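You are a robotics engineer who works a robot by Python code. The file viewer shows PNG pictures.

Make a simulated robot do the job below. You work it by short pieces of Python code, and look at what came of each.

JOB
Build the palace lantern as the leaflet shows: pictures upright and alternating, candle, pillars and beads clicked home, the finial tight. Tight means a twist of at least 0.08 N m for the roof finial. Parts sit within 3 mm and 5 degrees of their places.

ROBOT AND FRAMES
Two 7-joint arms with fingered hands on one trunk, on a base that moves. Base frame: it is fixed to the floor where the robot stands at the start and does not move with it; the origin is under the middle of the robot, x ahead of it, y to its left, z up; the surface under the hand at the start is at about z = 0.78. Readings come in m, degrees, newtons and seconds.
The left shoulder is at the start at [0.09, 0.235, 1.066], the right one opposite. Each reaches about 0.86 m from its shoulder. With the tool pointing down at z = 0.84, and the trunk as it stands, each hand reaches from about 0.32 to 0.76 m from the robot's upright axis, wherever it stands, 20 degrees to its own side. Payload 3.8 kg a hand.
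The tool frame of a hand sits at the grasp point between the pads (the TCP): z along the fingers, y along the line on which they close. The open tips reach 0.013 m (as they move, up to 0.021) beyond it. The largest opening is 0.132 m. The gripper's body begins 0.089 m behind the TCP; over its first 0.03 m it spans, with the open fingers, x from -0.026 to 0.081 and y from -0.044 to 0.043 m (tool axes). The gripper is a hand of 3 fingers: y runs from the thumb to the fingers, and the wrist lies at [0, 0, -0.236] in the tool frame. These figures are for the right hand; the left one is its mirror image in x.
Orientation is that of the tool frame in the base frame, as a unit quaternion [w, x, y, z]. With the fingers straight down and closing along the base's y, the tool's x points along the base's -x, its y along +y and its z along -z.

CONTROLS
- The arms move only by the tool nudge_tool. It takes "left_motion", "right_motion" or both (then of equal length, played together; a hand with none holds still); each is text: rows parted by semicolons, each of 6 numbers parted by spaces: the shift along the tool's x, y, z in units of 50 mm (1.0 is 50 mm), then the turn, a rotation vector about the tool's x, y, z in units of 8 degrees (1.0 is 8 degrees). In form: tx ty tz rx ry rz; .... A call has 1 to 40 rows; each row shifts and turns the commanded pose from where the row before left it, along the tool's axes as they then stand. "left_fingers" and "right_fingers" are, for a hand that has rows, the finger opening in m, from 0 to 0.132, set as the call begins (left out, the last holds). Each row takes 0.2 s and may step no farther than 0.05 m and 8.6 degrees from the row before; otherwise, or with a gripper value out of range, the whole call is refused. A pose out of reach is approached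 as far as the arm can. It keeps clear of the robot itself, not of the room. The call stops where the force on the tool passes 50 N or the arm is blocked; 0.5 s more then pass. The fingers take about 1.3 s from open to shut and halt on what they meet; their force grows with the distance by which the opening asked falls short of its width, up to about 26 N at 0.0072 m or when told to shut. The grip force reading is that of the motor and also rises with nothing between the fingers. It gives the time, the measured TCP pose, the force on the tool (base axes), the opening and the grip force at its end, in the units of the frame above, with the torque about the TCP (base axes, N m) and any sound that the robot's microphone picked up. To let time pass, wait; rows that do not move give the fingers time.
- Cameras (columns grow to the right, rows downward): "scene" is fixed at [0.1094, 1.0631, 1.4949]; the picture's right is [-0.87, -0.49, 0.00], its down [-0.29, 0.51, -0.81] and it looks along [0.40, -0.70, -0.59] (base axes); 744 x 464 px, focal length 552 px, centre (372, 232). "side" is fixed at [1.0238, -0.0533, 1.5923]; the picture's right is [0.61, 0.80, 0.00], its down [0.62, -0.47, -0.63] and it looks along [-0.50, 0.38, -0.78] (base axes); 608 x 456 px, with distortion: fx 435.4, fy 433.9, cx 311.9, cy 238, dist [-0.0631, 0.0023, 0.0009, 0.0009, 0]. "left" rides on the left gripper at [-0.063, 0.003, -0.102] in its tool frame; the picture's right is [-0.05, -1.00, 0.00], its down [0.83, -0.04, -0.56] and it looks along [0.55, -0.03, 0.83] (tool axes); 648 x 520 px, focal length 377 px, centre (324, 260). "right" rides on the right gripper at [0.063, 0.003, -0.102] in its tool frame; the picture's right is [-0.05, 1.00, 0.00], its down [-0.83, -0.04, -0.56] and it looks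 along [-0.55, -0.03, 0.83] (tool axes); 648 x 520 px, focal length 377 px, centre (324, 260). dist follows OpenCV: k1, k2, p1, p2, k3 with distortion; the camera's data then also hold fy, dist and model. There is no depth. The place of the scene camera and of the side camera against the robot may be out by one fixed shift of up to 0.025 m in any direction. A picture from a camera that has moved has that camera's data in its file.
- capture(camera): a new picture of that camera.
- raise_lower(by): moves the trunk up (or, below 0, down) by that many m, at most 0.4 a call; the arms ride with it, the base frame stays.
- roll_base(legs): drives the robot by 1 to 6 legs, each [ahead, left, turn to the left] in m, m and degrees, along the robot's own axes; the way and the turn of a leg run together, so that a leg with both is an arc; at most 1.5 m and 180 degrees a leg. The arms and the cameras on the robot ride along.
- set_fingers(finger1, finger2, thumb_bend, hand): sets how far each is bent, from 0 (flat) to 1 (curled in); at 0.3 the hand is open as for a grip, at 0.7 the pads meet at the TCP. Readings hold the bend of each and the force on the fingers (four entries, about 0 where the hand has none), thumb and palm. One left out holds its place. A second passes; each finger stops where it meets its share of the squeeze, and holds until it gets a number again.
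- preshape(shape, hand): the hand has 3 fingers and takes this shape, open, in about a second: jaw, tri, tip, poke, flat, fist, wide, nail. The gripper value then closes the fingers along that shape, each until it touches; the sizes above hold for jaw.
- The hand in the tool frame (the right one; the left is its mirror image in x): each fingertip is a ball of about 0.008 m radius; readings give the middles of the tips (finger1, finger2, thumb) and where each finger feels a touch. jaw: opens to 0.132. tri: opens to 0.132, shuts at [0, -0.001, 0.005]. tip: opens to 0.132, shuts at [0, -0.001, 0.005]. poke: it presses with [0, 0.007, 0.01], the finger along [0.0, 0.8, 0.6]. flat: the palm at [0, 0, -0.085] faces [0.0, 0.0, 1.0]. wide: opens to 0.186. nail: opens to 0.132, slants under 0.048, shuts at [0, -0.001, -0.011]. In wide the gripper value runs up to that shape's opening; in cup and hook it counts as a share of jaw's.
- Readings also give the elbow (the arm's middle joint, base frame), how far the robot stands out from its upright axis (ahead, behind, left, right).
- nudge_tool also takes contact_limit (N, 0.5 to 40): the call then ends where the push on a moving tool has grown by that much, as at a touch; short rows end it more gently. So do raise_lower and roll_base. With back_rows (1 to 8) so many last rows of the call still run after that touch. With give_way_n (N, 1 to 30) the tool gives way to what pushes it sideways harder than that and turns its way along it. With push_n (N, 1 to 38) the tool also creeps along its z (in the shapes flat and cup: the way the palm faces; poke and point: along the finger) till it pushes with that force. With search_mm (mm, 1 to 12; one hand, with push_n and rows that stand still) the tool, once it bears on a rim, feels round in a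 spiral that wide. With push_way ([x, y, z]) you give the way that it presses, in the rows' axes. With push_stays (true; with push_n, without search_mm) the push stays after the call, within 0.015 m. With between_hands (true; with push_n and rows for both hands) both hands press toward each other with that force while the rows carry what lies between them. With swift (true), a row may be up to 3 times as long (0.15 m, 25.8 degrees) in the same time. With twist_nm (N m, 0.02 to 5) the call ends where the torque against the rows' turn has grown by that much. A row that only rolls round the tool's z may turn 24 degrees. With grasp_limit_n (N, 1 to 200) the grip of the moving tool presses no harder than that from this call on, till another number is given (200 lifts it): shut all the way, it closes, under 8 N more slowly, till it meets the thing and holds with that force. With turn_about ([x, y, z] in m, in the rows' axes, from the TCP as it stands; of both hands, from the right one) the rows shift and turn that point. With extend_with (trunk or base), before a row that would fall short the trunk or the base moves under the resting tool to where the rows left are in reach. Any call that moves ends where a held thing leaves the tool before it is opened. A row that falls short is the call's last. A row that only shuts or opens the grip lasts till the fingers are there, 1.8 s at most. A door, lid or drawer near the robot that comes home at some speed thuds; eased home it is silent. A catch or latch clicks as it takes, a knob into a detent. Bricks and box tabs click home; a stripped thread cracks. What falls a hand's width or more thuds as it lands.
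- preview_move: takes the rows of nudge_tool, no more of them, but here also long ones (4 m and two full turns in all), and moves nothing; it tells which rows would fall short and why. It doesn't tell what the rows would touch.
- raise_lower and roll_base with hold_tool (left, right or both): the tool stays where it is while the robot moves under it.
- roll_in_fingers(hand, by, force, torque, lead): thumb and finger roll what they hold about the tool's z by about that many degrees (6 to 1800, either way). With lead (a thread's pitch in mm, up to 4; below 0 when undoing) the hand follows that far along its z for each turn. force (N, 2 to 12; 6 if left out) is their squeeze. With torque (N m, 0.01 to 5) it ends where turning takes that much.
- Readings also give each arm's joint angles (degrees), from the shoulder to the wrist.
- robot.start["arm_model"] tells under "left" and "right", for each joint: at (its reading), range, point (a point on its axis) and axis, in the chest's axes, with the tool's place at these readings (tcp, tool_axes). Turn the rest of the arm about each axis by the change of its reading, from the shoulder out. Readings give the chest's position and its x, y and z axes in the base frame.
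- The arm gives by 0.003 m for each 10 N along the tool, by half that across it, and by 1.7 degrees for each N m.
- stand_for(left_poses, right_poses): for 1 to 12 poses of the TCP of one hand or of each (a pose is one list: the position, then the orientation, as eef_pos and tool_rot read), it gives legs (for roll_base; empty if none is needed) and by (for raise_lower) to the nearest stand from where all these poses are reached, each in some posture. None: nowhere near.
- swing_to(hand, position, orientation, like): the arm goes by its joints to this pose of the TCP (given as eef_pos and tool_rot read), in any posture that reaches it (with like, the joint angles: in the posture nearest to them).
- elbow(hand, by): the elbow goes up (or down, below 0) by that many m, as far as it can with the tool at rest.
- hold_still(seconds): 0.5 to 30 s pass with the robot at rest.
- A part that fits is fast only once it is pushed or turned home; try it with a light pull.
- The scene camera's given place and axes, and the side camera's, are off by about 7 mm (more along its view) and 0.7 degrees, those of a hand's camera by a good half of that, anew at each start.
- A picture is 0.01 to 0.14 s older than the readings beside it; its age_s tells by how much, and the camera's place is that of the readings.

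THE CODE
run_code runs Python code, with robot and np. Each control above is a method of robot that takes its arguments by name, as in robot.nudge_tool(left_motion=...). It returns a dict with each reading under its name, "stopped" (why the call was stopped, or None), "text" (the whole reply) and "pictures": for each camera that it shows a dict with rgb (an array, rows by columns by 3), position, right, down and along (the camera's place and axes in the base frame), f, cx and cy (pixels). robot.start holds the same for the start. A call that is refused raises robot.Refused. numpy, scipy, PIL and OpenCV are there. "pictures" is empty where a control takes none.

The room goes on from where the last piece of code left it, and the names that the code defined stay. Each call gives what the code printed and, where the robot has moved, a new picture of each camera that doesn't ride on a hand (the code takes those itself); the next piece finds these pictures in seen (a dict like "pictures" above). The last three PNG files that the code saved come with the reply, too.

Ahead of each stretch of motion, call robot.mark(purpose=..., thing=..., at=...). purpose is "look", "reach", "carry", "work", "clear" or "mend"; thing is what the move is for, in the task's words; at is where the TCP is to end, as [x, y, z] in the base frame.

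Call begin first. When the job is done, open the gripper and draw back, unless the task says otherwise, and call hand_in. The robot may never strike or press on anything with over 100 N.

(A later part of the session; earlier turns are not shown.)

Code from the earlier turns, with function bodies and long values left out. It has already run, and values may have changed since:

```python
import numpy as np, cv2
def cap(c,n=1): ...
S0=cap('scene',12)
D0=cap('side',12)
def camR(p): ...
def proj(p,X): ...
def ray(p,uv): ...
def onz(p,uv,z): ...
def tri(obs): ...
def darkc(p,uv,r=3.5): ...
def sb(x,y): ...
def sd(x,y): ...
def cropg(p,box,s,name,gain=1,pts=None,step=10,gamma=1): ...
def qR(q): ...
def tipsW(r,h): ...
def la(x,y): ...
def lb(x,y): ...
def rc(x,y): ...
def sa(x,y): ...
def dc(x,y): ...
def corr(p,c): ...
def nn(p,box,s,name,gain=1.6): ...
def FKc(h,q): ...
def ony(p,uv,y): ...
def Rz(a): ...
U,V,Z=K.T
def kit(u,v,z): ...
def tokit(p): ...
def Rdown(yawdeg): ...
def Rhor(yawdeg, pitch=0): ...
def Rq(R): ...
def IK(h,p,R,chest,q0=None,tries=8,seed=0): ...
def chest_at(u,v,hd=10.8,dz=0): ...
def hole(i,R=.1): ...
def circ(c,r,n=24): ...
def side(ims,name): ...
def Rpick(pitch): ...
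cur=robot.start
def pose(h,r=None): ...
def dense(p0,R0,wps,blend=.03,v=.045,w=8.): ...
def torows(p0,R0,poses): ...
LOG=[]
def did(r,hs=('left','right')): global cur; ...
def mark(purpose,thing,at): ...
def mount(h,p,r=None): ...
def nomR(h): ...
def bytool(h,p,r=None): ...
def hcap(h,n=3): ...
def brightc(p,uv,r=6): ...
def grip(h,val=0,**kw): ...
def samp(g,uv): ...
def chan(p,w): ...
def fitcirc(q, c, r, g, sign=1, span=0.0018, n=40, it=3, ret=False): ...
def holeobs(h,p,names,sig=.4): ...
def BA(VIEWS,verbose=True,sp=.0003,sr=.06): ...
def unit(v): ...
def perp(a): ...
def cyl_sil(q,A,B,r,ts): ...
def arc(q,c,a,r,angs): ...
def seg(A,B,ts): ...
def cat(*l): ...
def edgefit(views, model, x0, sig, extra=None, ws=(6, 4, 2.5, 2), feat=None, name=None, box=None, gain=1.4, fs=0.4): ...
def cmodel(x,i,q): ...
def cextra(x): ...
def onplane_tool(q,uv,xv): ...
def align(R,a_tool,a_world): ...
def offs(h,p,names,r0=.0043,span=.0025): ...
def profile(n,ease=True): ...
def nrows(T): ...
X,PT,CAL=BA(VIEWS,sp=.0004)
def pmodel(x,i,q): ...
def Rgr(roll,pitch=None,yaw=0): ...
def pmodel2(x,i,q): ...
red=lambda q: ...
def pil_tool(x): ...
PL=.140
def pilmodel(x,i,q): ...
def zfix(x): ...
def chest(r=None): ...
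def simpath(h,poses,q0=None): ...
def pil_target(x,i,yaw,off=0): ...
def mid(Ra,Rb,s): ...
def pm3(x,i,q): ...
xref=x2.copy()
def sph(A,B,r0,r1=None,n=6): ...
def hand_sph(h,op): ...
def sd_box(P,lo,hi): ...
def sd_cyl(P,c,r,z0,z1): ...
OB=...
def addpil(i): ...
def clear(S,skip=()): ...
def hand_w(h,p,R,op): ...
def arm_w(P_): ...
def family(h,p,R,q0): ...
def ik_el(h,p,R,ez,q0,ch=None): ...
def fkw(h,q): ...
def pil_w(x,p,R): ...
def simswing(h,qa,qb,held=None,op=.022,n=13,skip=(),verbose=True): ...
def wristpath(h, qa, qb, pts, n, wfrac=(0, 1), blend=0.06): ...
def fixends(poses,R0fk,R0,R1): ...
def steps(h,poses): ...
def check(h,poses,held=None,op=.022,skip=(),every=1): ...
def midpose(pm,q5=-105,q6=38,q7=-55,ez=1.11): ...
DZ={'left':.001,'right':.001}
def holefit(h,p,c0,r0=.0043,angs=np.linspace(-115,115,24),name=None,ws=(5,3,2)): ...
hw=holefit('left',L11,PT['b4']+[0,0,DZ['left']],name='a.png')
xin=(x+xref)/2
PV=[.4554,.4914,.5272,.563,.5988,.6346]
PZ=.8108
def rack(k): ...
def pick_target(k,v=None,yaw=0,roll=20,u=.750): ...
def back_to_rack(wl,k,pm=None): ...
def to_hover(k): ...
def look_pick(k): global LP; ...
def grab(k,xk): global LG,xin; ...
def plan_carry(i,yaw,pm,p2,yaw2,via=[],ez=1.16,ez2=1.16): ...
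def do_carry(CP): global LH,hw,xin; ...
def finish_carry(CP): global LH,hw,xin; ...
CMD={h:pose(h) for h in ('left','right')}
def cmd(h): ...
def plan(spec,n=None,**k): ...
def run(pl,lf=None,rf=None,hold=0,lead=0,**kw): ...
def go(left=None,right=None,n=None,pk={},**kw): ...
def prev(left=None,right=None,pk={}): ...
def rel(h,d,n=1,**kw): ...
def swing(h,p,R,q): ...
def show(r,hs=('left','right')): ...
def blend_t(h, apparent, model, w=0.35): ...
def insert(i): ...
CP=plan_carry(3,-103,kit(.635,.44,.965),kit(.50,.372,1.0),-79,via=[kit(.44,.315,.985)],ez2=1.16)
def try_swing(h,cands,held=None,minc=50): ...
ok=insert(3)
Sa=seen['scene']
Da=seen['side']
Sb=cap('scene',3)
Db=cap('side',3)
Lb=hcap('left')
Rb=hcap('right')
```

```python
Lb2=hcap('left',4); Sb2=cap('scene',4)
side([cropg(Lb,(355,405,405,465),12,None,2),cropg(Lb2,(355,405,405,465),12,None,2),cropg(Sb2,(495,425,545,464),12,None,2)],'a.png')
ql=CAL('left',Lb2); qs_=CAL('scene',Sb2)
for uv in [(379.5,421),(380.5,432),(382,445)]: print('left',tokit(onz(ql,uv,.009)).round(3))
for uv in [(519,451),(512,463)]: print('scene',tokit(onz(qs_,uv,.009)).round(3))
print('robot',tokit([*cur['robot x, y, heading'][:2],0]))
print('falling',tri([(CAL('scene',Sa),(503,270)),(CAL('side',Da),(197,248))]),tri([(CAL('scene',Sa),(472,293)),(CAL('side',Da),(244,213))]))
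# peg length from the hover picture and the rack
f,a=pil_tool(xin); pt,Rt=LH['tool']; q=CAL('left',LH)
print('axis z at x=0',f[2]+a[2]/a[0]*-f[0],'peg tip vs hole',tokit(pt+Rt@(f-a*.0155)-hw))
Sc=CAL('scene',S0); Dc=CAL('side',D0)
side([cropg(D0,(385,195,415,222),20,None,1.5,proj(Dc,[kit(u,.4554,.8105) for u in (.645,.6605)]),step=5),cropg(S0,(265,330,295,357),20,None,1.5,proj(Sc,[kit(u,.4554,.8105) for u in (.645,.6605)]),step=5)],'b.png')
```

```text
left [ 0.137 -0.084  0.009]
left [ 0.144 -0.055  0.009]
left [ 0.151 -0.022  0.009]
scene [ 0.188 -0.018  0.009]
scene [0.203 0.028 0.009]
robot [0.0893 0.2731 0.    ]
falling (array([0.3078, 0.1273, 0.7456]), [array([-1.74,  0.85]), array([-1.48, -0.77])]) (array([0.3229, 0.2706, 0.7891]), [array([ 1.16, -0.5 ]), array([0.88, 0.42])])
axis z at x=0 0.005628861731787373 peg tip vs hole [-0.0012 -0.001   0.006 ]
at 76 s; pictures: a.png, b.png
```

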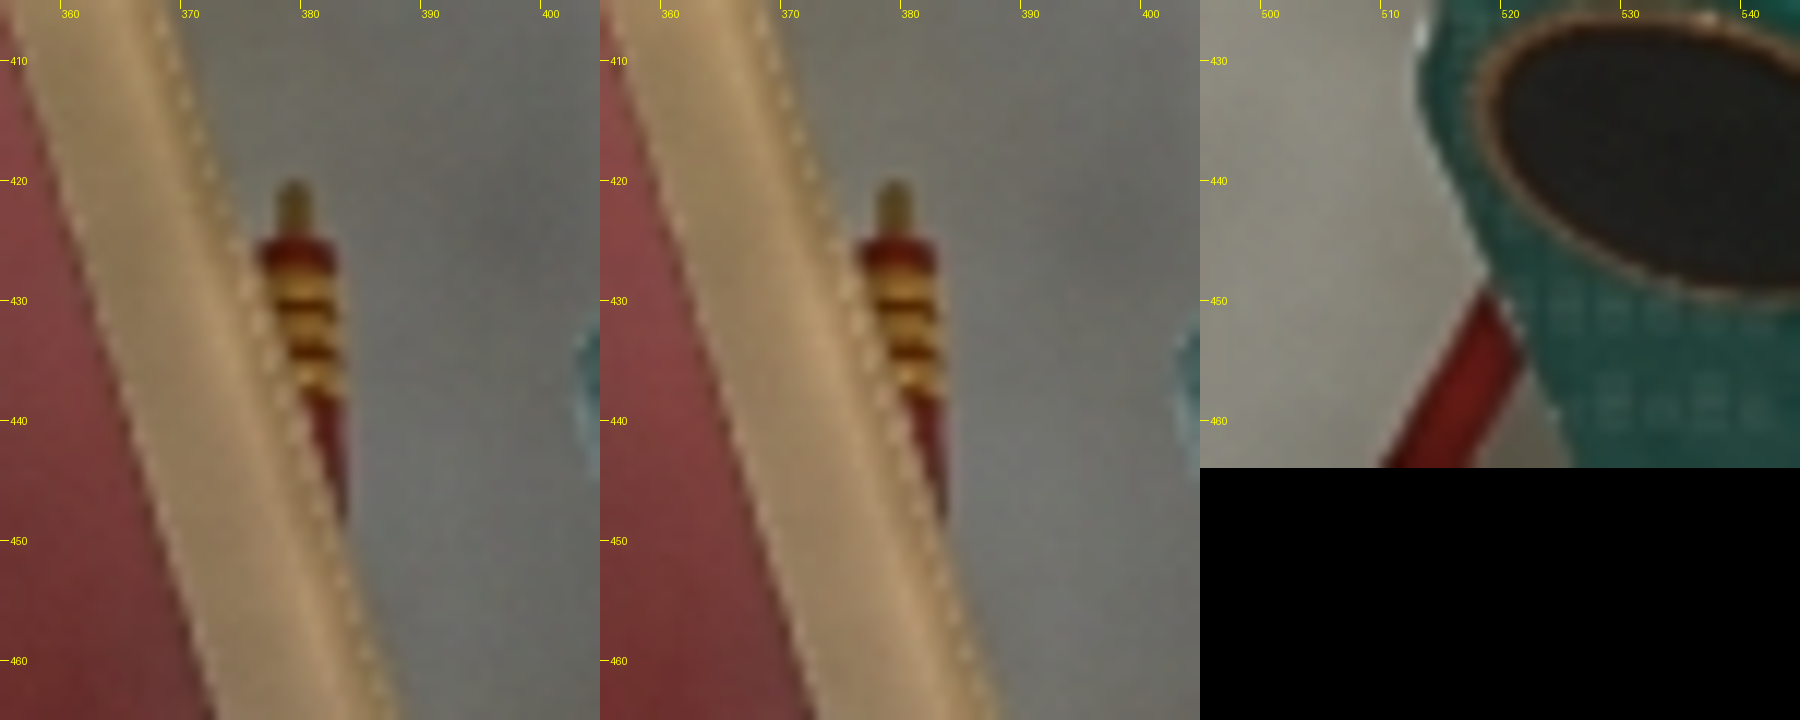

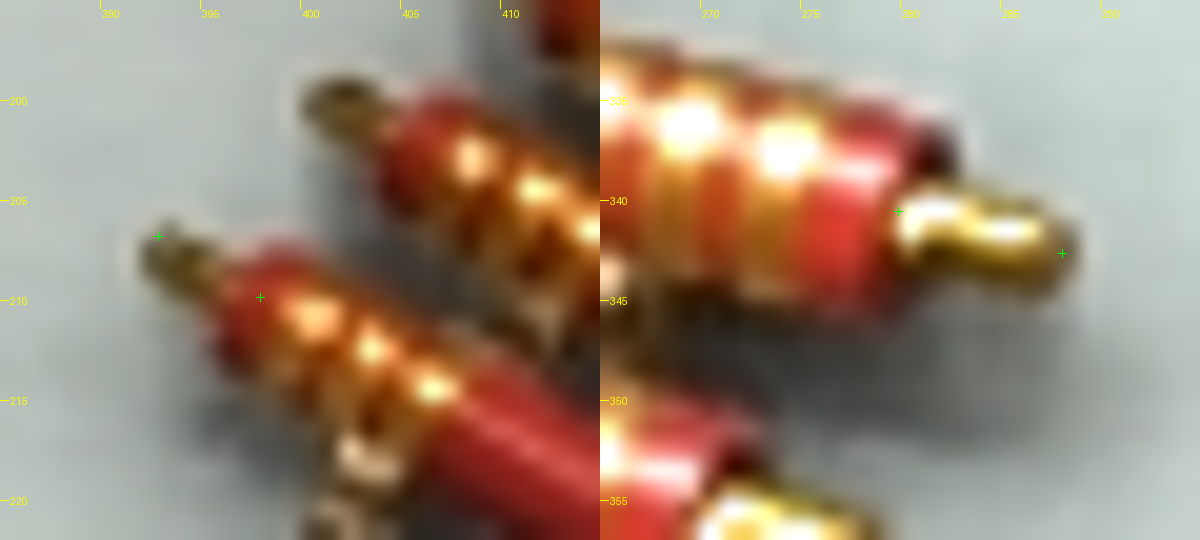

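```python
def pick_target(k,v=None,yaw=0,roll=20,u=.750):
    Rg=Rgr(roll,yaw=yaw); return kit(u,PV[k] if v is None else v,PZ)-Rg@np.array([0,-.001,.003]),Rg
pt,Rt=cmd('left')
wl=[(kit(.44,.31,.965),Rhor(-96,7)),(kit(.56,.385,.99),Rhor(-70,7))]
pl=plan({'left':wl})['left']; check('left',pl,op=.027); qa=simpath('left',pl)[-1][0]
Rm,qm=midpose(kit(.69,.465,.93),-100,62,-57,1.1); w=simswing('left',qa,qm,n=7,verbose=False); print(w)
assert w[0]>40
mark('reach','pillar',pick_target(3)[0])
r=go(left=wl,lf=.027)
r=swing('left',kit(.69,.465,.93),Rm,qm)
xk=to_hover(3); rack(4)
```

```text
0 [0.424 0.274 0.938] [ 119.   80. -113.  133. -146.  -31.  -53.] e0 el1.13 (20, 'candle') (74, 'roof') 
1 [0.439 0.303 0.959] [ 126.   87. -119.  134. -147.  -34.  -49.] e0 el1.15 (35, 'candle') (80, 'roof') 
2 [0.466 0.326 0.97 ] [ 129.   92. -122.  134. -146.  -33.  -48.] e0 el1.15 (44, 'candle') (88, 'roof') 
3 [0.498 0.346 0.977] [ 130.   96. -122.  132. -143.  -31.  -48.] e0 el1.15 (62, 'candle') (95, 'roof') 
4 [0.531 0.367 0.984] [ 130.   98. -121.  131. -139.  -29.  -49.] e0 el1.15 (82, 'candle') (103, 'roof') 
5 [0.553 0.381 0.989] [ 131.  100. -121.  130. -136.  -26.  -50.] e0 el1.15 (98, 'candle') (109, 'roof') 
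6 [0.56  0.385 0.99 ] [ 131.  100. -121.  130. -134.  -26.  -51.] e0 el1.15 (101, 'roof') (111, 'roof') 
(101, 'roof')
t 77.8 stopped: 
  left kit [0.5597 0.3849 0.9902] F [-0.2, 0.6, -0.6] T [-0.03, -0.03, 0.03] open 0.0275 grip 0.1 q [119, 101, -108, 130, -139, -24, -46]
   lag left [-0.3 -0.1  0.2] [ 0.12  0.11 -0.14]
t 80.5 stopped: 
  left kit [0.6894 0.4646 0.9307] F [-0.4, -0.2, 0.5] T [-0.01, 0.01, -0.02] open 0.0275 grip 0.1 q [101, 82, -60, 114, -100, 63, -57]
(24, 'table') (23, 'rack')
t 82.8 stopped: 
  left kit [0.7542 0.5536 0.8319] F [0.2, 1.0, 0.5] T [0.0, -0.01, 0.01] open 0.0205 grip 0.1 q [112, 42, -79, 42, -101, 101, -65]
   lag left [ 1.4 -1.  -0.7] [-0.01  0.04 -0.35]
[[-0.0125, 0.0198, 0.0062], [0.0116, 0.0191, 0.0064], [-0.0001, -0.0206, 0.0043]]
pillar [0.5617 0.5613 0.6623 0.8108] 0.1260453576994257
at 83 s; pictures: scene, side, a.png
```

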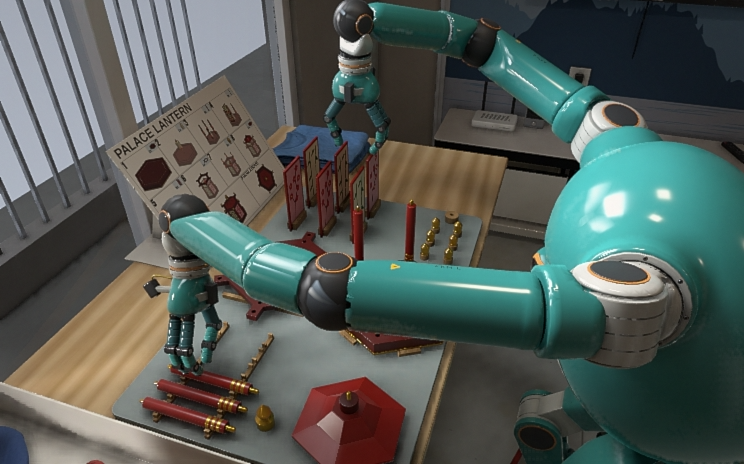

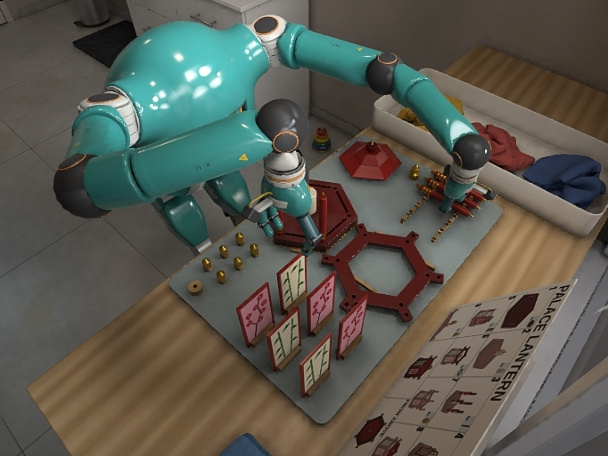

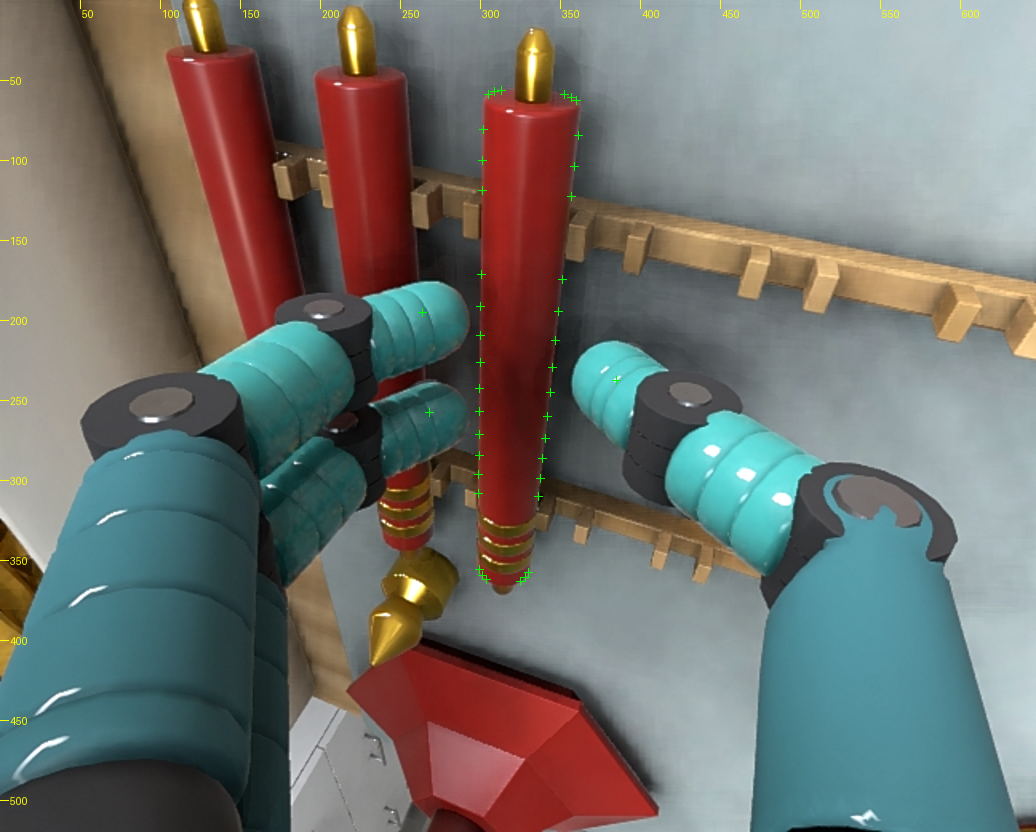

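```python
def lag(h): return pose(h)[0]-CMD[h][0]
def axis0(x): f,a=pil_tool(x); return f+a*(-f[0]/a[0])
def grab(k,xk):
    global xin,LG
    v=xk[0]+(xk[1]-xk[0])*.63; tg,Rg=pick_target(k,v,np.degrees((xk[1]-xk[0])/PL),u=xk[2]+.0882); tg=tg-.7*lag('left')
    r=go(left=[(tg-Rg[:,2]*.012,Rg,.007),(tg,Rg,.006)],contact_limit=3,pk=dict(blend=.002),hold=1)
    assert r['stopped'] is None
    LG=hcap('left'); x,sd_,e=edgefit([CAL('left',LG)],pilmodel,xref,[.003,.002,.002,.02,.02],feat=red,ws=(10,6,3,2),name='a.png'); print('open: axis at the tips',(axis0(x)*1e3).round(1),x,e)
    c=axis0(x)
    if abs(c[2]-.003)>.0013 or abs(c[1]+.0008)>.0013: print('not closing'); return False
    return close()
def close():
    global xin,LG
    r=grip('left',0); print(r['left_fingertips'],r['left_finger forces'])
    LG=hcap('left'); xin,sd_,e=edgefit([CAL('left',LG)],pilmodel,xref,[.003,.002,.002,.02,.02],feat=red,ws=(10,6,3,2),name='a.png'); print('in hand',xin,(axis0(xin)*1e3).round(1),e); return True
ok=grab(3,xk)
```

```text
t 84.2 stopped: 
  left kit [0.7494 0.5624 0.8149] F [0.2, -0.3, -0.2] T [0.02, 0.0, 0.02] open 0.0205 grip 0.0 q [111, 43, -79, 44, -101, 100, -64]
   lag left [-0.5  0.4  0.5] [-0.01  0.02 -0.09]
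open: axis at the tips [ 0.  -2.   4.6] [ 0.0882 -0.0022  0.0143  0.0022 -0.1105] 0.1762955295606064
not closing
at 84 s; pictures: scene, side, a.png
```

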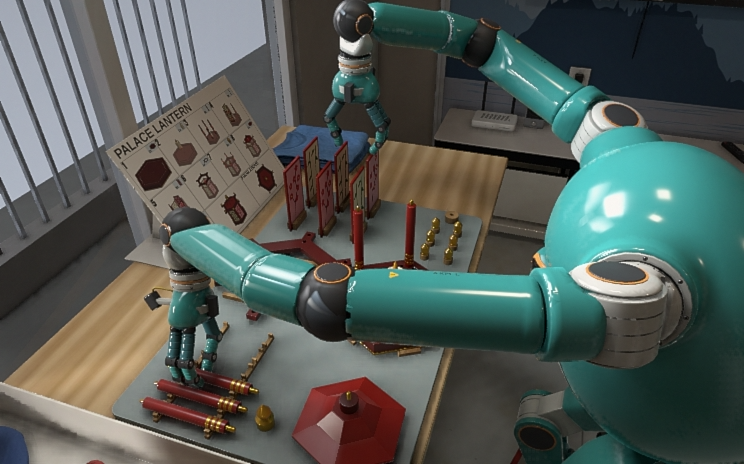

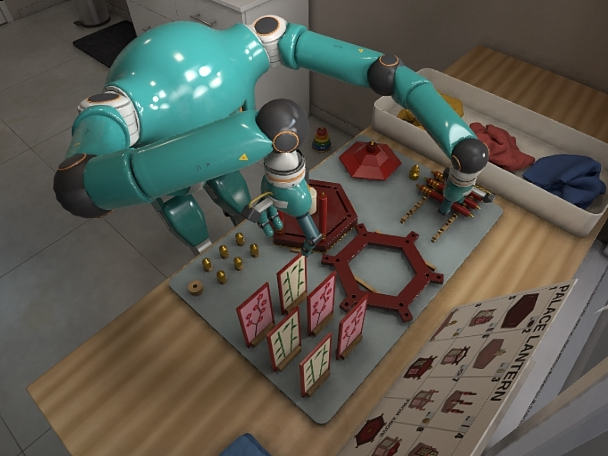

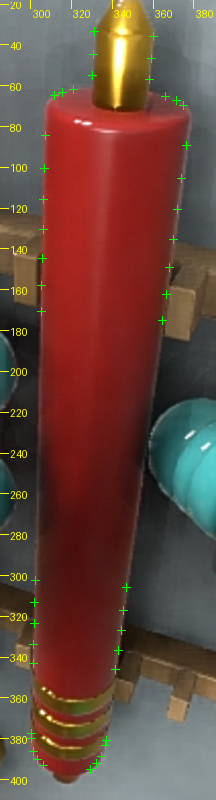

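```python
def seat_in_tips():
    global LG
    x,sd_,e=edgefit([CAL('left',LG)],pilmodel,xref,[.003,.002,.002,.02,.02],feat=red,ws=(10,6,3,2)); c=axis0(x)
    d=cmd('left')[1]@np.array([0,c[1]+.0008,c[2]-.0028]); r=rel('left',d,1,hold=1)
    LG=hcap('left'); x,sd_,e=edgefit([CAL('left',LG)],pilmodel,xref,[.003,.002,.002,.02,.02],feat=red,ws=(10,6,3,2)); c=axis0(x); print('open: axis at the tips',(c*1e3).round(1))
    if abs(c[2]-.003)>.0013 or abs(c[1]+.0008)>.0013: print('not closing'); return False
    return close()
ok=seat_in_tips()
if ok: CP=plan_carry(3,-103,kit(.635,.45,.965),kit(.56,.35,1.005),-70,via=[kit(.44,.32,.985)],ez2=1.15)
```

```text
t 84.7 stopped: 
  left kit [0.7492 0.5611 0.8136] F [1.2, -0.1, 1.0] T [-0.01, -0.02, 0.0] open 0.0205 grip 0.1 q [110, 43, -79, 44, -101, 100, -64]
   lag left [-0.4 -0.5  1.2] [-0.13 -0.06 -0.21]
open: axis at the tips [ 0.  -0.1  2.9]
t 85.7 stopped: 
  left kit [0.7493 0.5609 0.8123] F [0.42, 0.37, 0.91] T [0.02, 0.02, 0.02] open 0.014 grip 25.7 q [110, 43, -79, 44, -101, 100, -64]
[[-0.0124, 0.0138, 0.0051], [0.0124, 0.0141, 0.0052], [-0.0007, -0.0136, 0.0032]] [11.3, 12.4, 0.0, 0.1, 23.0, 0.0]
in hand [ 0.0876 -0.0006  0.0127  0.005  -0.1219] [ 0.  -0.1  2. ] 0.2263731704660744
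rows 1 12 (43, 'finial') (55, 'rack')
swing end [ 124.   97. -109.  132. -124.  -19.  -58.] 0.0 12
swing (57, 'candle')
rows 3 10 (12, 'candle') (15, 'candle') (66, 'roof') end [ 121.   71. -120.  131. -136.  -34.  -66.] err 0.0
at 86 s; pictures: scene, side, a.png
```

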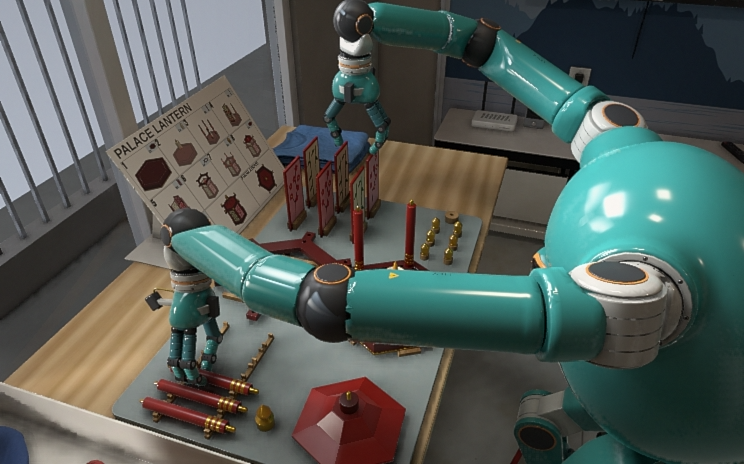

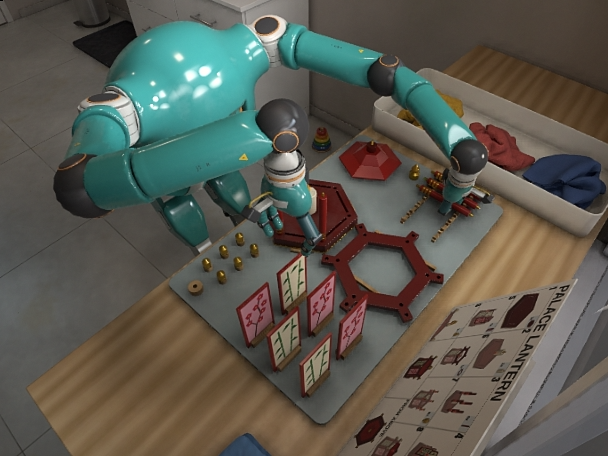

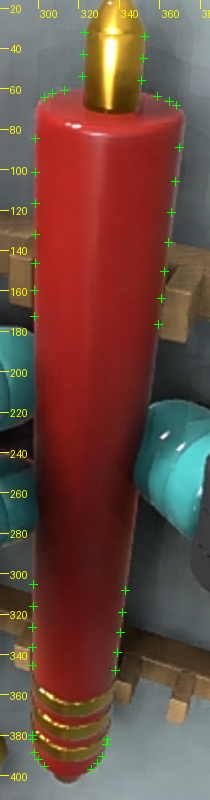

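```python
for r in LOG:
    if 'left_touch' in r: 
        t=np.array(r['left_touch']); f_=np.array(r['left_fingertips'])
        if t.shape==(3,3): print(r['time_s'],'touch z',(t[:,2]*1e3).round(1),'tips z',(f_[:,2]*1e3).round(1),'mean diff',((t[:,2]-f_[:,2])@[.25,.25,.5]*1e3).round(1),'y',(t[:,1]*1e3).round(1),r['left_finger forces'][:2],r['left_opening'])
```

```text
22.6 touch z [4.1 4.4 2.8] tips z [5.2 5.7 3. ] mean diff -0.7 y [ 9.2  9.6 -8.8] [12.2, 12.1] 0.0154
25.7 touch z [3.8 4.5 2.8] tips z [5.2 5.7 3. ] mean diff -0.8 y [ 9.1  8.  -9.4] [11.9, 11.9] 0.0154
29.2 touch z [3.8 5.1 2.9] tips z [5.2 5.7 3. ] mean diff -0.6 y [ 9.5  9.9 -8.6] [11.9, 11.7] 0.0154
31.1 touch z [4.1 5.8 2.6] tips z [5.2 5.7 3. ] mean diff -0.5 y [ 8.9  9.3 -7.8] [11.8, 11.7] 0.0154
33.3 touch z [3.7 4.7 3.4] tips z [5.2 5.7 3. ] mean diff -0.4 y [ 9.3  8.7 -9. ] [11.7, 11.8] 0.0154
34.0 touch z [4.  4.9 3.1] tips z [5.2 5.7 3. ] mean diff -0.5 y [ 7.8  9.3 -9. ] [11.1, 11.2] 0.0154
45.2 touch z [3.4 5.7 3.8] tips z [5.1 5.3 3.2] mean diff -0.0 y [ 9.7  8.9 -9.1] [11.8, 11.8] 0.0147
48.4 touch z [4.1 5.  4. ] tips z [5.1 5.3 3.2] mean diff 0.1 y [ 9.9  9.6 -9.3] [11.9, 11.2] 0.0147
51.8 touch z [4.4 4.8 4.2] tips z [5.1 5.3 3.2] mean diff 0.2 y [ 8.9  8.5 -8.6] [11.9, 11.0] 0.0147
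52.9 touch z [4.2 5.  3.2] tips z [5.1 5.3 3.2] mean diff -0.3 y [ 8.7  7.8 -8.6] [12.0, 11.0] 0.0146
54.9 touch z [4.1 5.2 4.5] tips z [5.1 5.5 3.2] mean diff 0.3 y [ 9.5  7.8 -8.4] [11.7, 11.2] 0.0146
55.5 touch z [4.1 5.  3.5] tips z [5.1 5.5 3.2] mean diff -0.2 y [ 9.   7.1 -8.8] [11.8, 11.4] 0.0146
65.5 touch z [4.6 6.3 4.8] tips z [4.5 4.7 2.8] mean diff 1.4 y [ 9.2  9.1 -8.6] [11.5, 11.6] 0.0144
68.3 touch z [3.7 6.1 5.3] tips z [4.5 4.7 2.8] mean diff 1.4 y [ 9.2  9.  -9.2] [11.7, 10.7] 0.0142
70.6 touch z [5.7 5.4 5.2] tips z [4.5 4.8 2.8] mean diff 1.6 y [ 9.4  8.8 -8.6] [11.6, 10.5] 0.0142
72.5 touch z [5.1 6.1 4.7] tips z [4.5 4.8 2.8] mean diff 1.4 y [ 9.4  8.1 -9.2] [11.5, 10.4] 0.0142
Traceback (most recent call last):
  File "code60", line 3, in <module>
    t=np.array(r['left_touch']); f_=np.array(r['left_fingertips'])
ValueError: setting an array element with a sequence. The requested array has an inhomogeneous shape after 1 dimensions. The detected shape was (3,) + inhomogeneous part.
at 86 s; pictures: none, as the robot has not moved
```

```python
print(cur['left_touch'],cur['left_fingertips'],cur['left_finger forces'],cur['left_opening'])
print(LOG[-2].get('left_touch'),LOG[-2]['left_finger forces'])
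```

```text
[[-0.0111, 0.0087, 0.0039], [0.0115, 0.0092, 0.005], [0.0, -0.01, 0.0031]] [[-0.0124, 0.0138, 0.0051], [0.0124, 0.0141, 0.0052], [-0.0007, -0.0136, 0.0032]] [11.3, 12.4, 0.0, 0.1, 23.0, 0.0] 0.014
[None, None, [-0.0053, -0.0213, 0.0145]] [0.1, 0.0, 0.1, 0.1, 1.5, 0.0]
at 86 s; pictures: none, as the robot has not moved
```

```python
CP['w3']=[(kit(.50,.365,1.0),pil_target(xin,3,-84)[1]),(kit(.44,.32,.985),pil_target(xin,3,-98)[1]),(CP['seat']+[0,0,.05],CP['Ri']),(CP['seat']+[0,0,.024],CP['Ri'],.012)]
def look_hole(i,first=False):
    global xin,hw,LH
    LH=hcap('left'); q=CAL('left',LH)
    x,sd_,e=edgefit([q],pilmodel,xin,[.002,.002,.002,.02,.02],feat=red,ws=(6,3,2))
    xin=x if np.abs(x[:3]-xin[:3]).max()>.001 else (x+xin)/2
    hw=holefit('left',LH,PT[f'b{i}']+[0,0,DZ['left']],angs=np.linspace(-100,100,22))
    pt,Rt=pose('left'); f,a=pil_tool(xin); d=pt+Rt@(f-a*.016)-hw
    print(' in hand',x,'axis',(axis0(x)*1e3).round(1),'peg tip - hole (kit mm)',(tokit(d)*1e3).round(2),'tilt',np.degrees(tokit(Rt@a)[:2]).round(2))
    side([cropg(LH,(0,0,648,520),1.3,None,1.4,proj(q,pilmodel(xin,0,q)[0]),step=50),cropg(LH,(280,360,350,440),8,None,2.5,proj(q,np.r_[circ(hw,.0043),[pt+Rt@(f-a*.016)]]))],'a.png')
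    return d
def finish_carry(CP):
    r=go(left=CP['w3'],hold=1,pk=dict(blend=.015)); print('elbow',tokit(r['left_elbow']),r['left_touch'])
    return look_hole(CP['i'])
def do_carry(CP,cands=[]):
    mark('carry','pillar',CP['seat'])
    r=go(left=CP['w1']); assert r['stopped'] is None
    r=try_swing('left',[(CP['p2'],CP['R2'],fkw('left',CP['q2'])[2][3][2],CP['q2'])]+cands,lambda p,R:pil_w(xin,p,R),minc=30)
    assert r is not None and r['stopped'] is None and r['left_joint angles'][5]<-10
    pl=plan({'left':CP['w3']},blend=.015)['left']; w=min(clear(pil_w(xin,p,R),('base','table','ring')) for p,R in pl); print(w); assert w[0]>15
    return finish_carry(CP)
d=do_carry(CP)
```

```text
t 88.5 stopped: 
  left kit [0.6348 0.4509 0.965 ] F [0.1, -0.5, -0.6] T [0.0, -0.03, 0.01] open 0.0145 grip 26.4 q [89, 98, -55, 131, -106, 37, -54]
   lag left [-0.2  0.9  0. ] [0.32 0.01 0.03]
cand [0.56  0.35  1.005] [ 124.   97. -109.  132. -124.  -19.  -58.] 12 (57, 'candle')
t 90.5 stopped: 
  left kit [0.5603 0.35   1.0061] F [-0.3, 0.4, -0.6] T [0.02, -0.01, 0.0] open 0.0145 grip 25.8 q [118, 97, -103, 132, -125, -18, -58]
(29, 'candle')
t 92.5 stopped: 
  left kit [0.4154 0.2536 0.9355] F [-0.6, -0.3, 1.1] T [0.03, 0.0, -0.03] open 0.0146 grip 25.7 q [114, 76, -108, 132, -148, -29, -52]
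   lag left [ 0.6 -0.1  0.4] [ 0.02 -0.16 -0.12]
elbow [0.4083 0.7327 1.1141] [[-0.0114, 0.0096, 0.0028], [0.0106, 0.0089, 0.005], [0.0001, -0.0082, 0.004]]
 hole off (kit, mm) [0.06 0.24 0.  ] r 4.27 e 0.03
 in hand [ 0.0868 -0.0008  0.0152  0.0099 -0.1594] axis [0.  0.1 1.4] peg tip - hole (kit mm) [-0.15 -3.27  8.89] tilt [0.59 1.97]
at 93 s; pictures: scene, side, a.png
```

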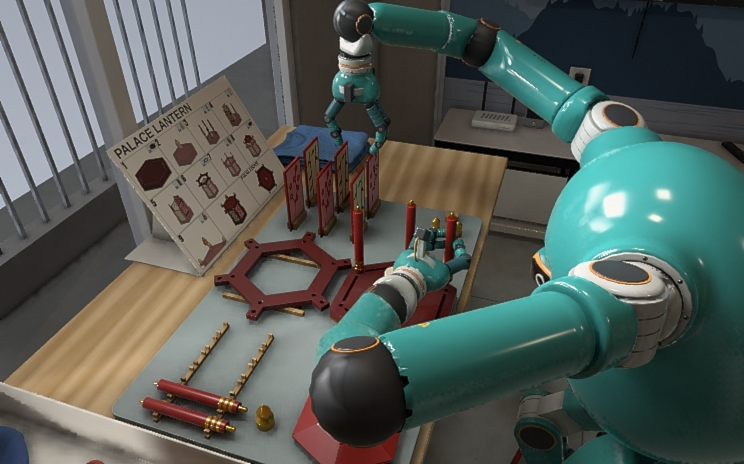

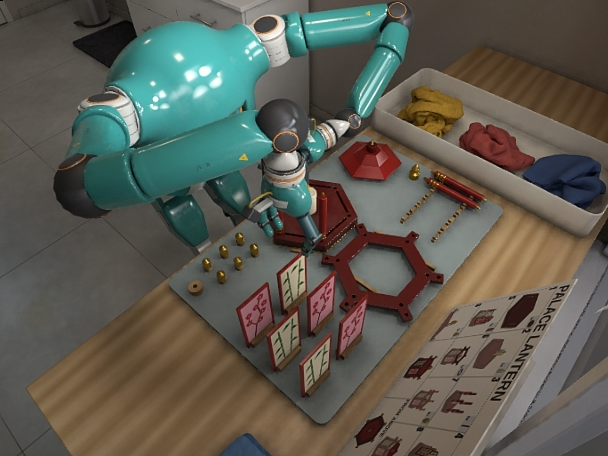

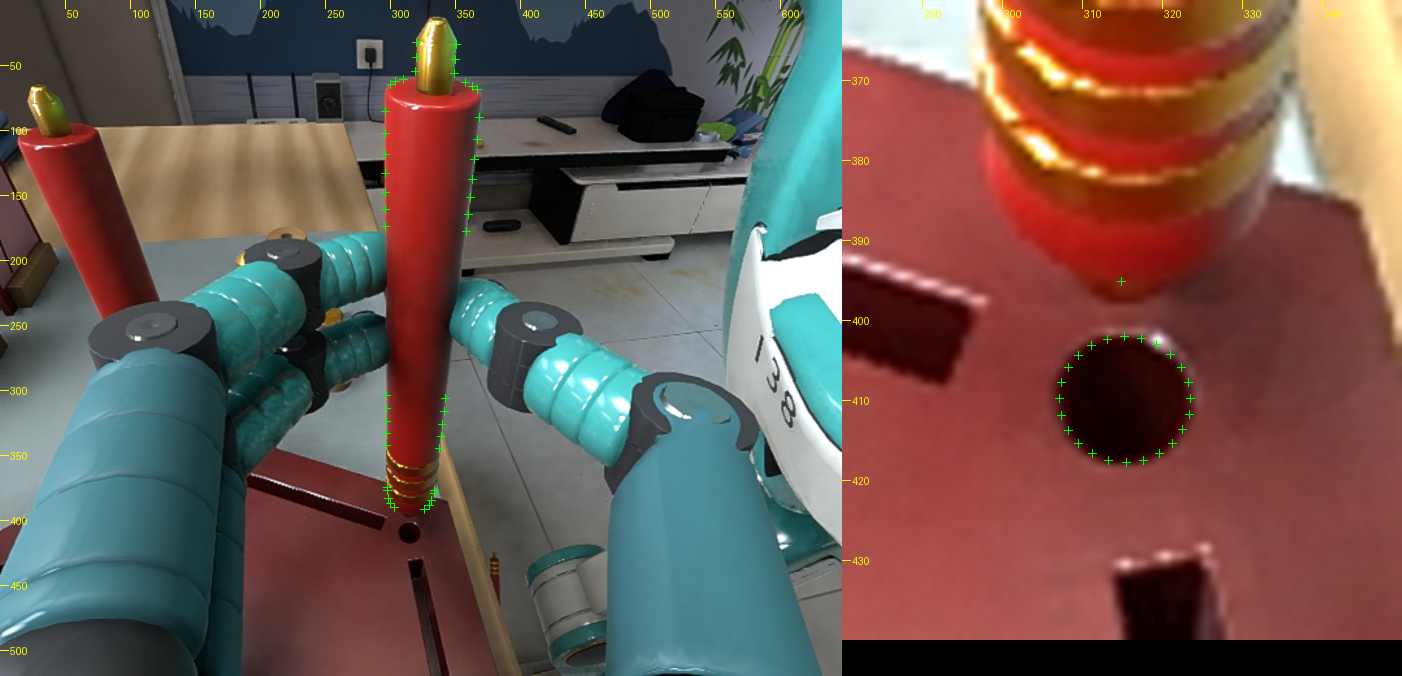

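```python
def correct(i,d,height):
    f,a=pil_tool(xin); pt,Rt=cmd('left'); Rm_=pose('left')[1]; dR=align(Rm_,a,Z)@Rm_.T; R_=dR@Rt; tip=f-a*.016
    tg=pt+Rt@tip-d+[0,0,height]-R_@tip
    r=go(left=[(tg,R_,.003)],n=2,hold=2); return look_hole(i)
mark('work','pillar',CP['seat'])
d=correct(3,d,.0035); print(cur['left_touch'])
```

```text
t 93.4 stopped: 
  left kit [0.4153 0.2537 0.9284] F [-0.11, -0.23, -0.53] T [-0.03, 0.03, 0.02] open 0.0146 grip 26.3 q [116, 76, -109, 133, -149, -27, -51]
   lag left [ 1.5  0.4 -1.4] [ 0.14 -0.25 -0.02]
 hole off (kit, mm) [1.39 1.33 0.  ] r 4.34 e 0.06
 in hand [ 0.0871 -0.0009  0.0152  0.0116 -0.1481] axis [0.  0.1 2.3] peg tip - hole (kit mm) [-0.36 -0.29  1.53] tilt [-0.12 -0.44]
[[-0.0111, 0.0099, 0.003], [0.0114, 0.0091, 0.0053], [0.0005, -0.0081, 0.0026]]
at 93 s; pictures: scene, side, a.png
```

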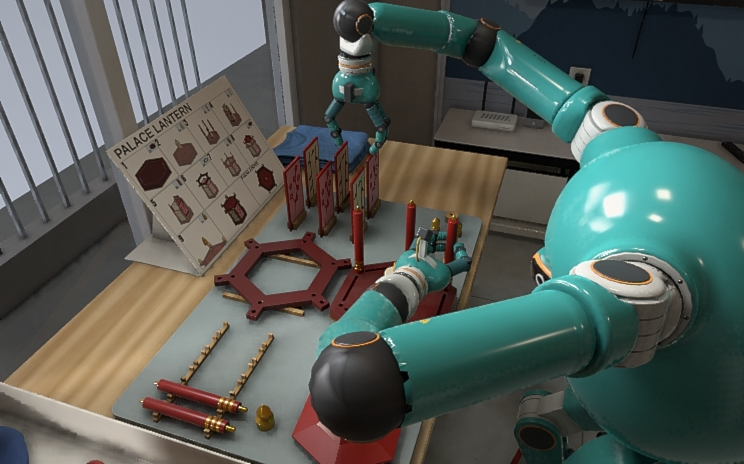

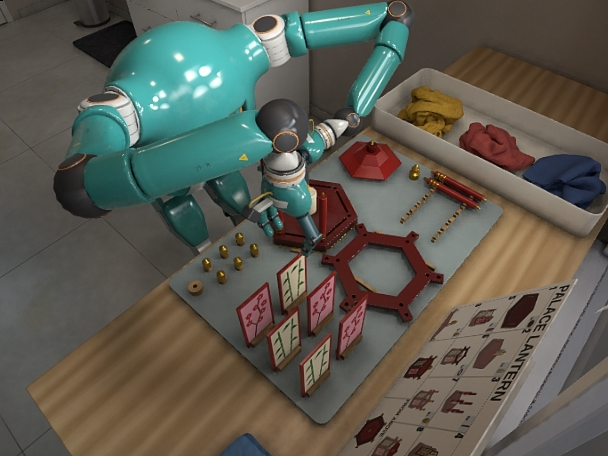

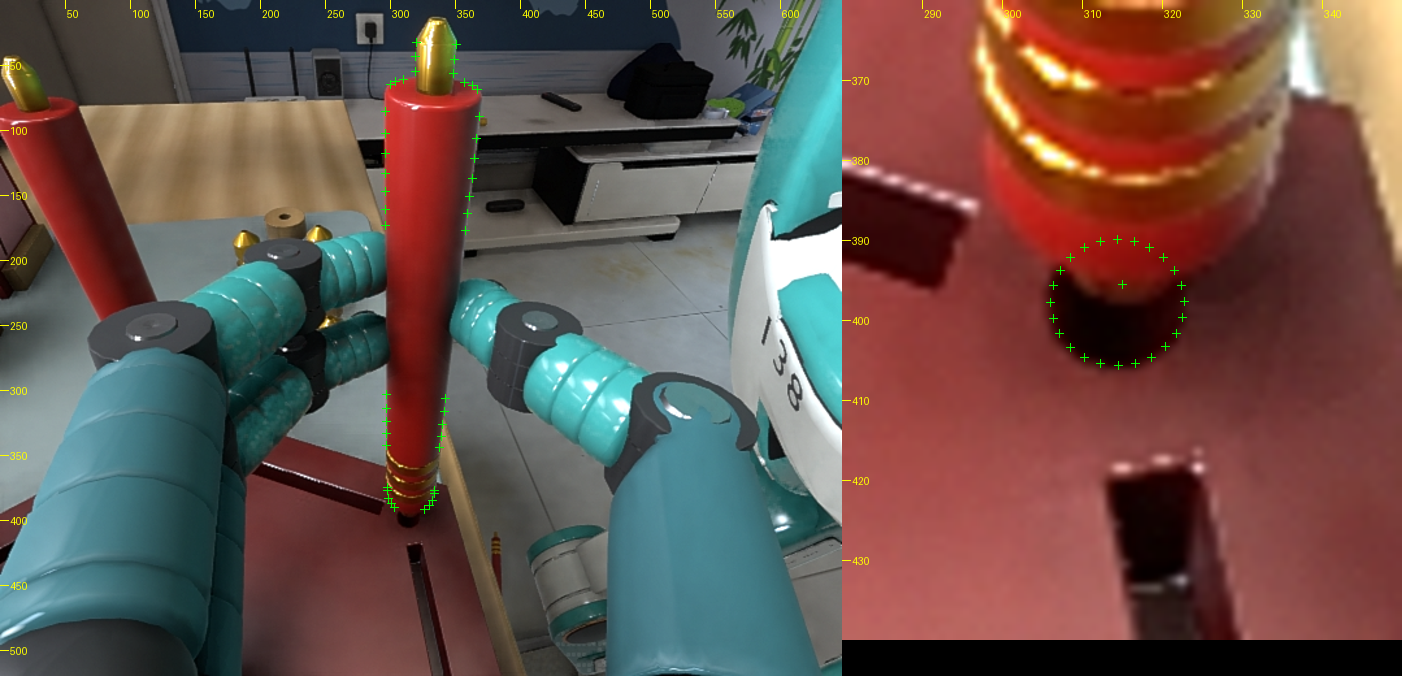

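```python
def enter(i,d):
    pt,Rt=cmd('left'); f,a=pil_tool(xin); zseat=(PT[f'b{i}']+[0,0,DZ['left']]-Rt@f)[2]
    p1=pt-np.r_[d[:2]*.6,0]; p1[2]=zseat+.0175; p2=p1.copy(); p2[2]=zseat+.009
    r=run({'left':[(p1,Rt)]+[(p1+(p2-p1)*k/6,Rt) for k in range(1,7)]},contact_limit=2.5)
    print('height over seat',round((pose('left')[0][2]-zseat)*1e3,1),r.get('left_touch'))
    if r['stopped'] and pose('left')[0][2]-zseat>.0115: return False
    return home(zseat)
def home(zseat,lim=6):
    pt,Rt=cmd('left'); p3=pt.copy(); p3[2]=zseat-.002; n=int(np.ceil((pt[2]-p3[2])/.0022))
    r=run({'left':[(pt+(p3-pt)*k/n,Rt) for k in range(1,n+1)]},contact_limit=lim)
    print('height over seat',round((pose('left')[0][2]-zseat)*1e3,1),r.get('left_touch'))
    if 'snap' in r['text']:
        fz=r['left_contact_force'][2]
        r=rel('left',[0,0,.0015+max(fz,0)*.0005],1,hold=2); return r['left_mean force'][2]<-.8
    return False
ok=enter(3,d); print(ok)
```

```text
t 95.1 stopped: 
  left kit [0.4143 0.2529 0.9201] F [-0.2, 0.3, -0.8] T [0.0, 0.0, 0.0] open 0.0146 grip 26.6 q [114, 75, -109, 132, -149, -27, -52]
   lag left [ 0.3 -0.5  0.2] [-0.05 -0.26 -0.08]
height over seat 9.2 [[-0.0111, 0.0093, 0.0034], [0.0112, 0.0092, 0.0051], [0.0003, -0.0076, 0.0032]]
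t 97.0 stopped: stopped in row 6 (left hand): the force on the tool changed by as much as was asked; the commanded pose now li | heard: snap
  left kit [0.414  0.2537 0.9126] F [-0.8, 0.4, 1.8] T [0.02, 0.0, -0.04] open 0.0147 grip 26.0 q [113, 75, -108, 132, -149, -27, -53]
   lag left [-0.1  0.2  0. ] [-0.05 -0.26 -0.08]
height over seat 1.7 [[-0.0111, 0.0086, 0.0032], [0.0106, 0.0088, 0.0057], [0.0001, -0.0078, 0.0034]]
t 97.9 stopped: 
  left kit [0.4141 0.2537 0.9131] F [0.24, 0.3, -5.3] T [0.04, 0.01, 0.03] open 0.0147 grip 26.3 q [112, 74, -109, 131, -149, -27, -54]
   lag left [ 0.   0.2 -1.9] [ 0.09 -0.18 -0.07]
True
at 98 s; pictures: scene, side
```

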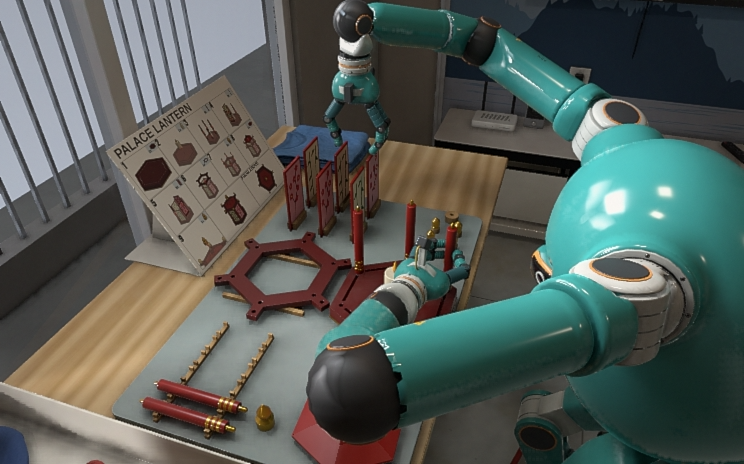

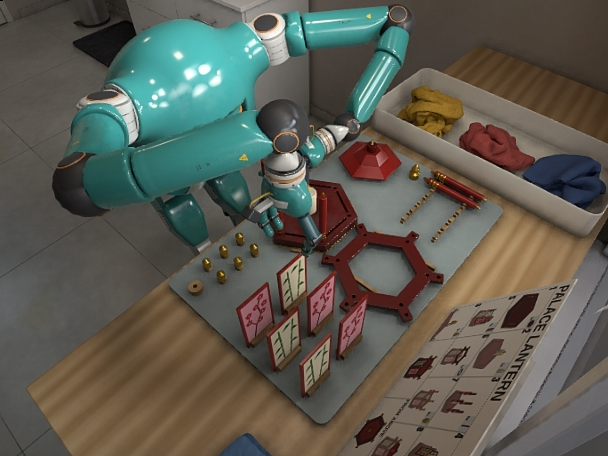

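```python
addpil(3)
for pitch in (3,):
    xx=np.array([.0875,0,.003+.0875*np.tan(np.radians(pitch)),0,-np.tan(np.radians(pitch))])
    for i,yaws in [(0,(-60,-70,-80,-90)),(2,(-85,-90,-95)),(1,(-60,-68,-75,-105,-115))]:
        for yaw in yaws:
            s,R=pil_target(xx,i,yaw); o=''
            for ez in (1.1,1.15):
                q,e,m,P_=ik_el('left',s,R,ez,[115,85,-115,125,-130,-35,-60]); o+=f' {q.round(0)} e{e:.0f} {clear(arm_w(P_))}'
            print(pitch,i,yaw,clear(hand_w('left',s,R,.027)),o)
        addpil(i)
    for i in (0,2,1): del OB[f'pil{i}']
print(cur['chest position'],cur['trunk travel left (down, up)'])
```

```text
3 0 -60 (14, 'roof')  [ 104.   85. -109.  128.  -89.  -34. -106.] e0 (14, 'roof') [ 126.   77. -137.  127.  -85.  -47. -105.] e0 (14, 'roof')
3 0 -70 (10, 'roof')  [ 104.   84. -107.  120. -117.  -34.  -77.] e0 (10, 'roof') [ 126.   77. -136.  119. -105.  -47.  -85.] e0 (10, 'roof')
3 0 -80 (32, 'roof')  [ 106.   81. -108.  111. -137.  -41.  -57.] e0 (33, 'roof') [ 126.   74. -136.  110. -121.  -52.  -69.] e0 (33, 'roof')
3 0 -90 (44, 'finial')  [ 109.   76. -110.  101. -148.  -52.  -46.] e0 (44, 'finial') [ 127.   69. -138.  100. -131.  -62.  -59.] e0 (44, 'finial')
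3 2 -85 (57, 'candle')  [  89.   97. -101.  140. -142.  -33.  -70.] e0 (67, 'roof') [ 127.   88. -147.  138. -127.  -44.  -87.] e0 (67, 'roof')
3 2 -90 (49, 'roof')  [  92.   95. -102.  136. -151.  -37.  -61.] e0 (52, 'roof') [ 127.   87. -144.  135. -135.  -46.  -79.] e0 (52, 'roof')
3 2 -95 (35, 'roof')  [  95.   93. -103.  133. -157.  -41.  -54.] e0 (37, 'roof') [ 127.   86. -141.  132. -141.  -48.  -72.] e0 (37, 'roof')
3 1 -60 (40, 'roof')  [  71.  101.  -84.  140. -104.  -32. -102.] e0 (64, 'tray') [ 126.   95. -147.  139. -100.  -45. -106.] e0 (69, 'tray')
3 1 -68 (27, 'roof')  [  74.  100.  -83.  135. -126.  -32.  -79.] e0 (55, 'tray') [ 128.   94. -146.  133. -115.  -45.  -90.] e0 (58, 'tray')
3 1 -75 (18, 'roof')  [  80.   99.  -88.  129. -140.  -37.  -63.] e0 (50, 'tray') [ 128.   93. -143.  128. -127.  -47.  -78.] e0 (51, 'tray')
3 1 -105 (25, 'roof')  [ 107.   84. -110.  104. -164.  -67.  -40.] e0 (51, 'tray') [ 127.   77. -139.  103. -151.  -72.  -53.] e0 (51, 'tray')
3 1 -115 (41, 'roof')  [ 114.   76. -119.   96. -164.  -78.  -42.] e1 (43, 'finial') [ 127.   69. -140.   95. -153.  -82.  -52.] e0 (43, 'finial')
[0.0813, 0.2925, 1.0662] [-0.363, 0.118]
at 98 s; pictures: none, as the robot has not moved
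```

```python
PITCH=3
xref=np.array([.0877,-.0006,.003+.0877*np.tan(np.radians(3)),0,-np.tan(np.radians(3))])
def pick_target(k,v=None,yaw=0,roll=20,u=.750):
    Rg=Rgr(roll,yaw=yaw); return kit(u,PV[k] if v is None else v,PZ)-Rg@np.array([0,-.001,.003]),Rg
def grab(k,xk):
    global xin,LG
    v=xk[0]+(xk[1]-xk[0])*.63; tg,Rg=pick_target(k,v,np.degrees((xk[1]-xk[0])/PL),u=xk[2]+.0882); tg=tg-.4*lag('left')
    r=go(left=[(tg-Rg[:,2]*.012,Rg,.007),(tg,Rg,.006)],contact_limit=3,pk=dict(blend=.002),hold=1)
    assert r['stopped'] is None
    LG=hcap('left'); x,sd_,e=edgefit([CAL('left',LG)],pilmodel,xref,[.003,.002,.002,.02,.02],feat=red,ws=(10,6,3,2),name='a.png'); print('open: axis at the tips',(axis0(x)*1e3).round(1),x,e)
    c=axis0(x)
    if abs(c[2]-.003)>.0011 or abs(c[1]+.0008)>.0014: return seat_in_tips()
    return close()
def touchdiff():
    t=cur['left_touch']; print('touch',t)
    if all(v is not None for v in t): print('touch diff',((np.array(t)[:,2]-np.array(cur['left_fingertips'])[:,2])@[.25,.25,.5]*1e3).round(1))
pt,Rt=cmd('left')
wl=[(pt-Rt[:,2]*.022+[0,0,.018],Rt,.02),(kit(.45,.32,.97),Rhor(-95,7)),(kit(.56,.39,.99),Rhor(-70,7))]
pl=plan({'left':wl})['left']; print([clear(hand_w('left',p,R,.027)) for p,R in pl])
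xk=back_to_rack(wl,4); rack(5)
```

```text
[(4, 'pil3'), (12, 'pil3'), (33, 'pil3'), (47, 'candle'), (65, 'candle'), (85, 'candle'), (100, 'roof'), (101, 'roof')]
t 101.3 stopped: 
  left kit [0.5613 0.3887 0.9896] F [-0.2, 0.9, 0.2] T [0.0, 0.03, 0.0] open 0.026 grip 0.0 q [117, 100, -108, 129, -139, -26, -47]
   lag left [ 1.3 -1.3 -0.4] [ 0.18  0.07 -0.29]
swing clearance (101, 'roof')
t 103.9 stopped: 
  left kit [0.6907 0.4829 0.9295] F [1.0, 0.5, 0.6] T [-0.01, 0.04, 0.02] open 0.026 grip 0.2 q [95, 83, -56, 113, -101, 62, -57]
(24, 'table') (22, 'rack')
t 106.2 stopped: 
  left kit [0.7508 0.5905 0.8328] F [-0.5, 0.0, -0.5] T [0.01, 0.03, -0.01] open 0.0212 grip 0.0 q [108, 50, -74, 52, -105, 100, -64]
   lag left [-0.4  0.1  0.1] [-0.15  0.13  0.  ]
[[-0.0125, 0.0185, 0.0049], [0.0115, 0.0175, 0.0055], [0.0006, -0.0196, 0.0044]]
pillar [0.5977 0.5976 0.6606 0.8106] 0.14243847296009055
at 106 s; pictures: scene, side, a.png
```

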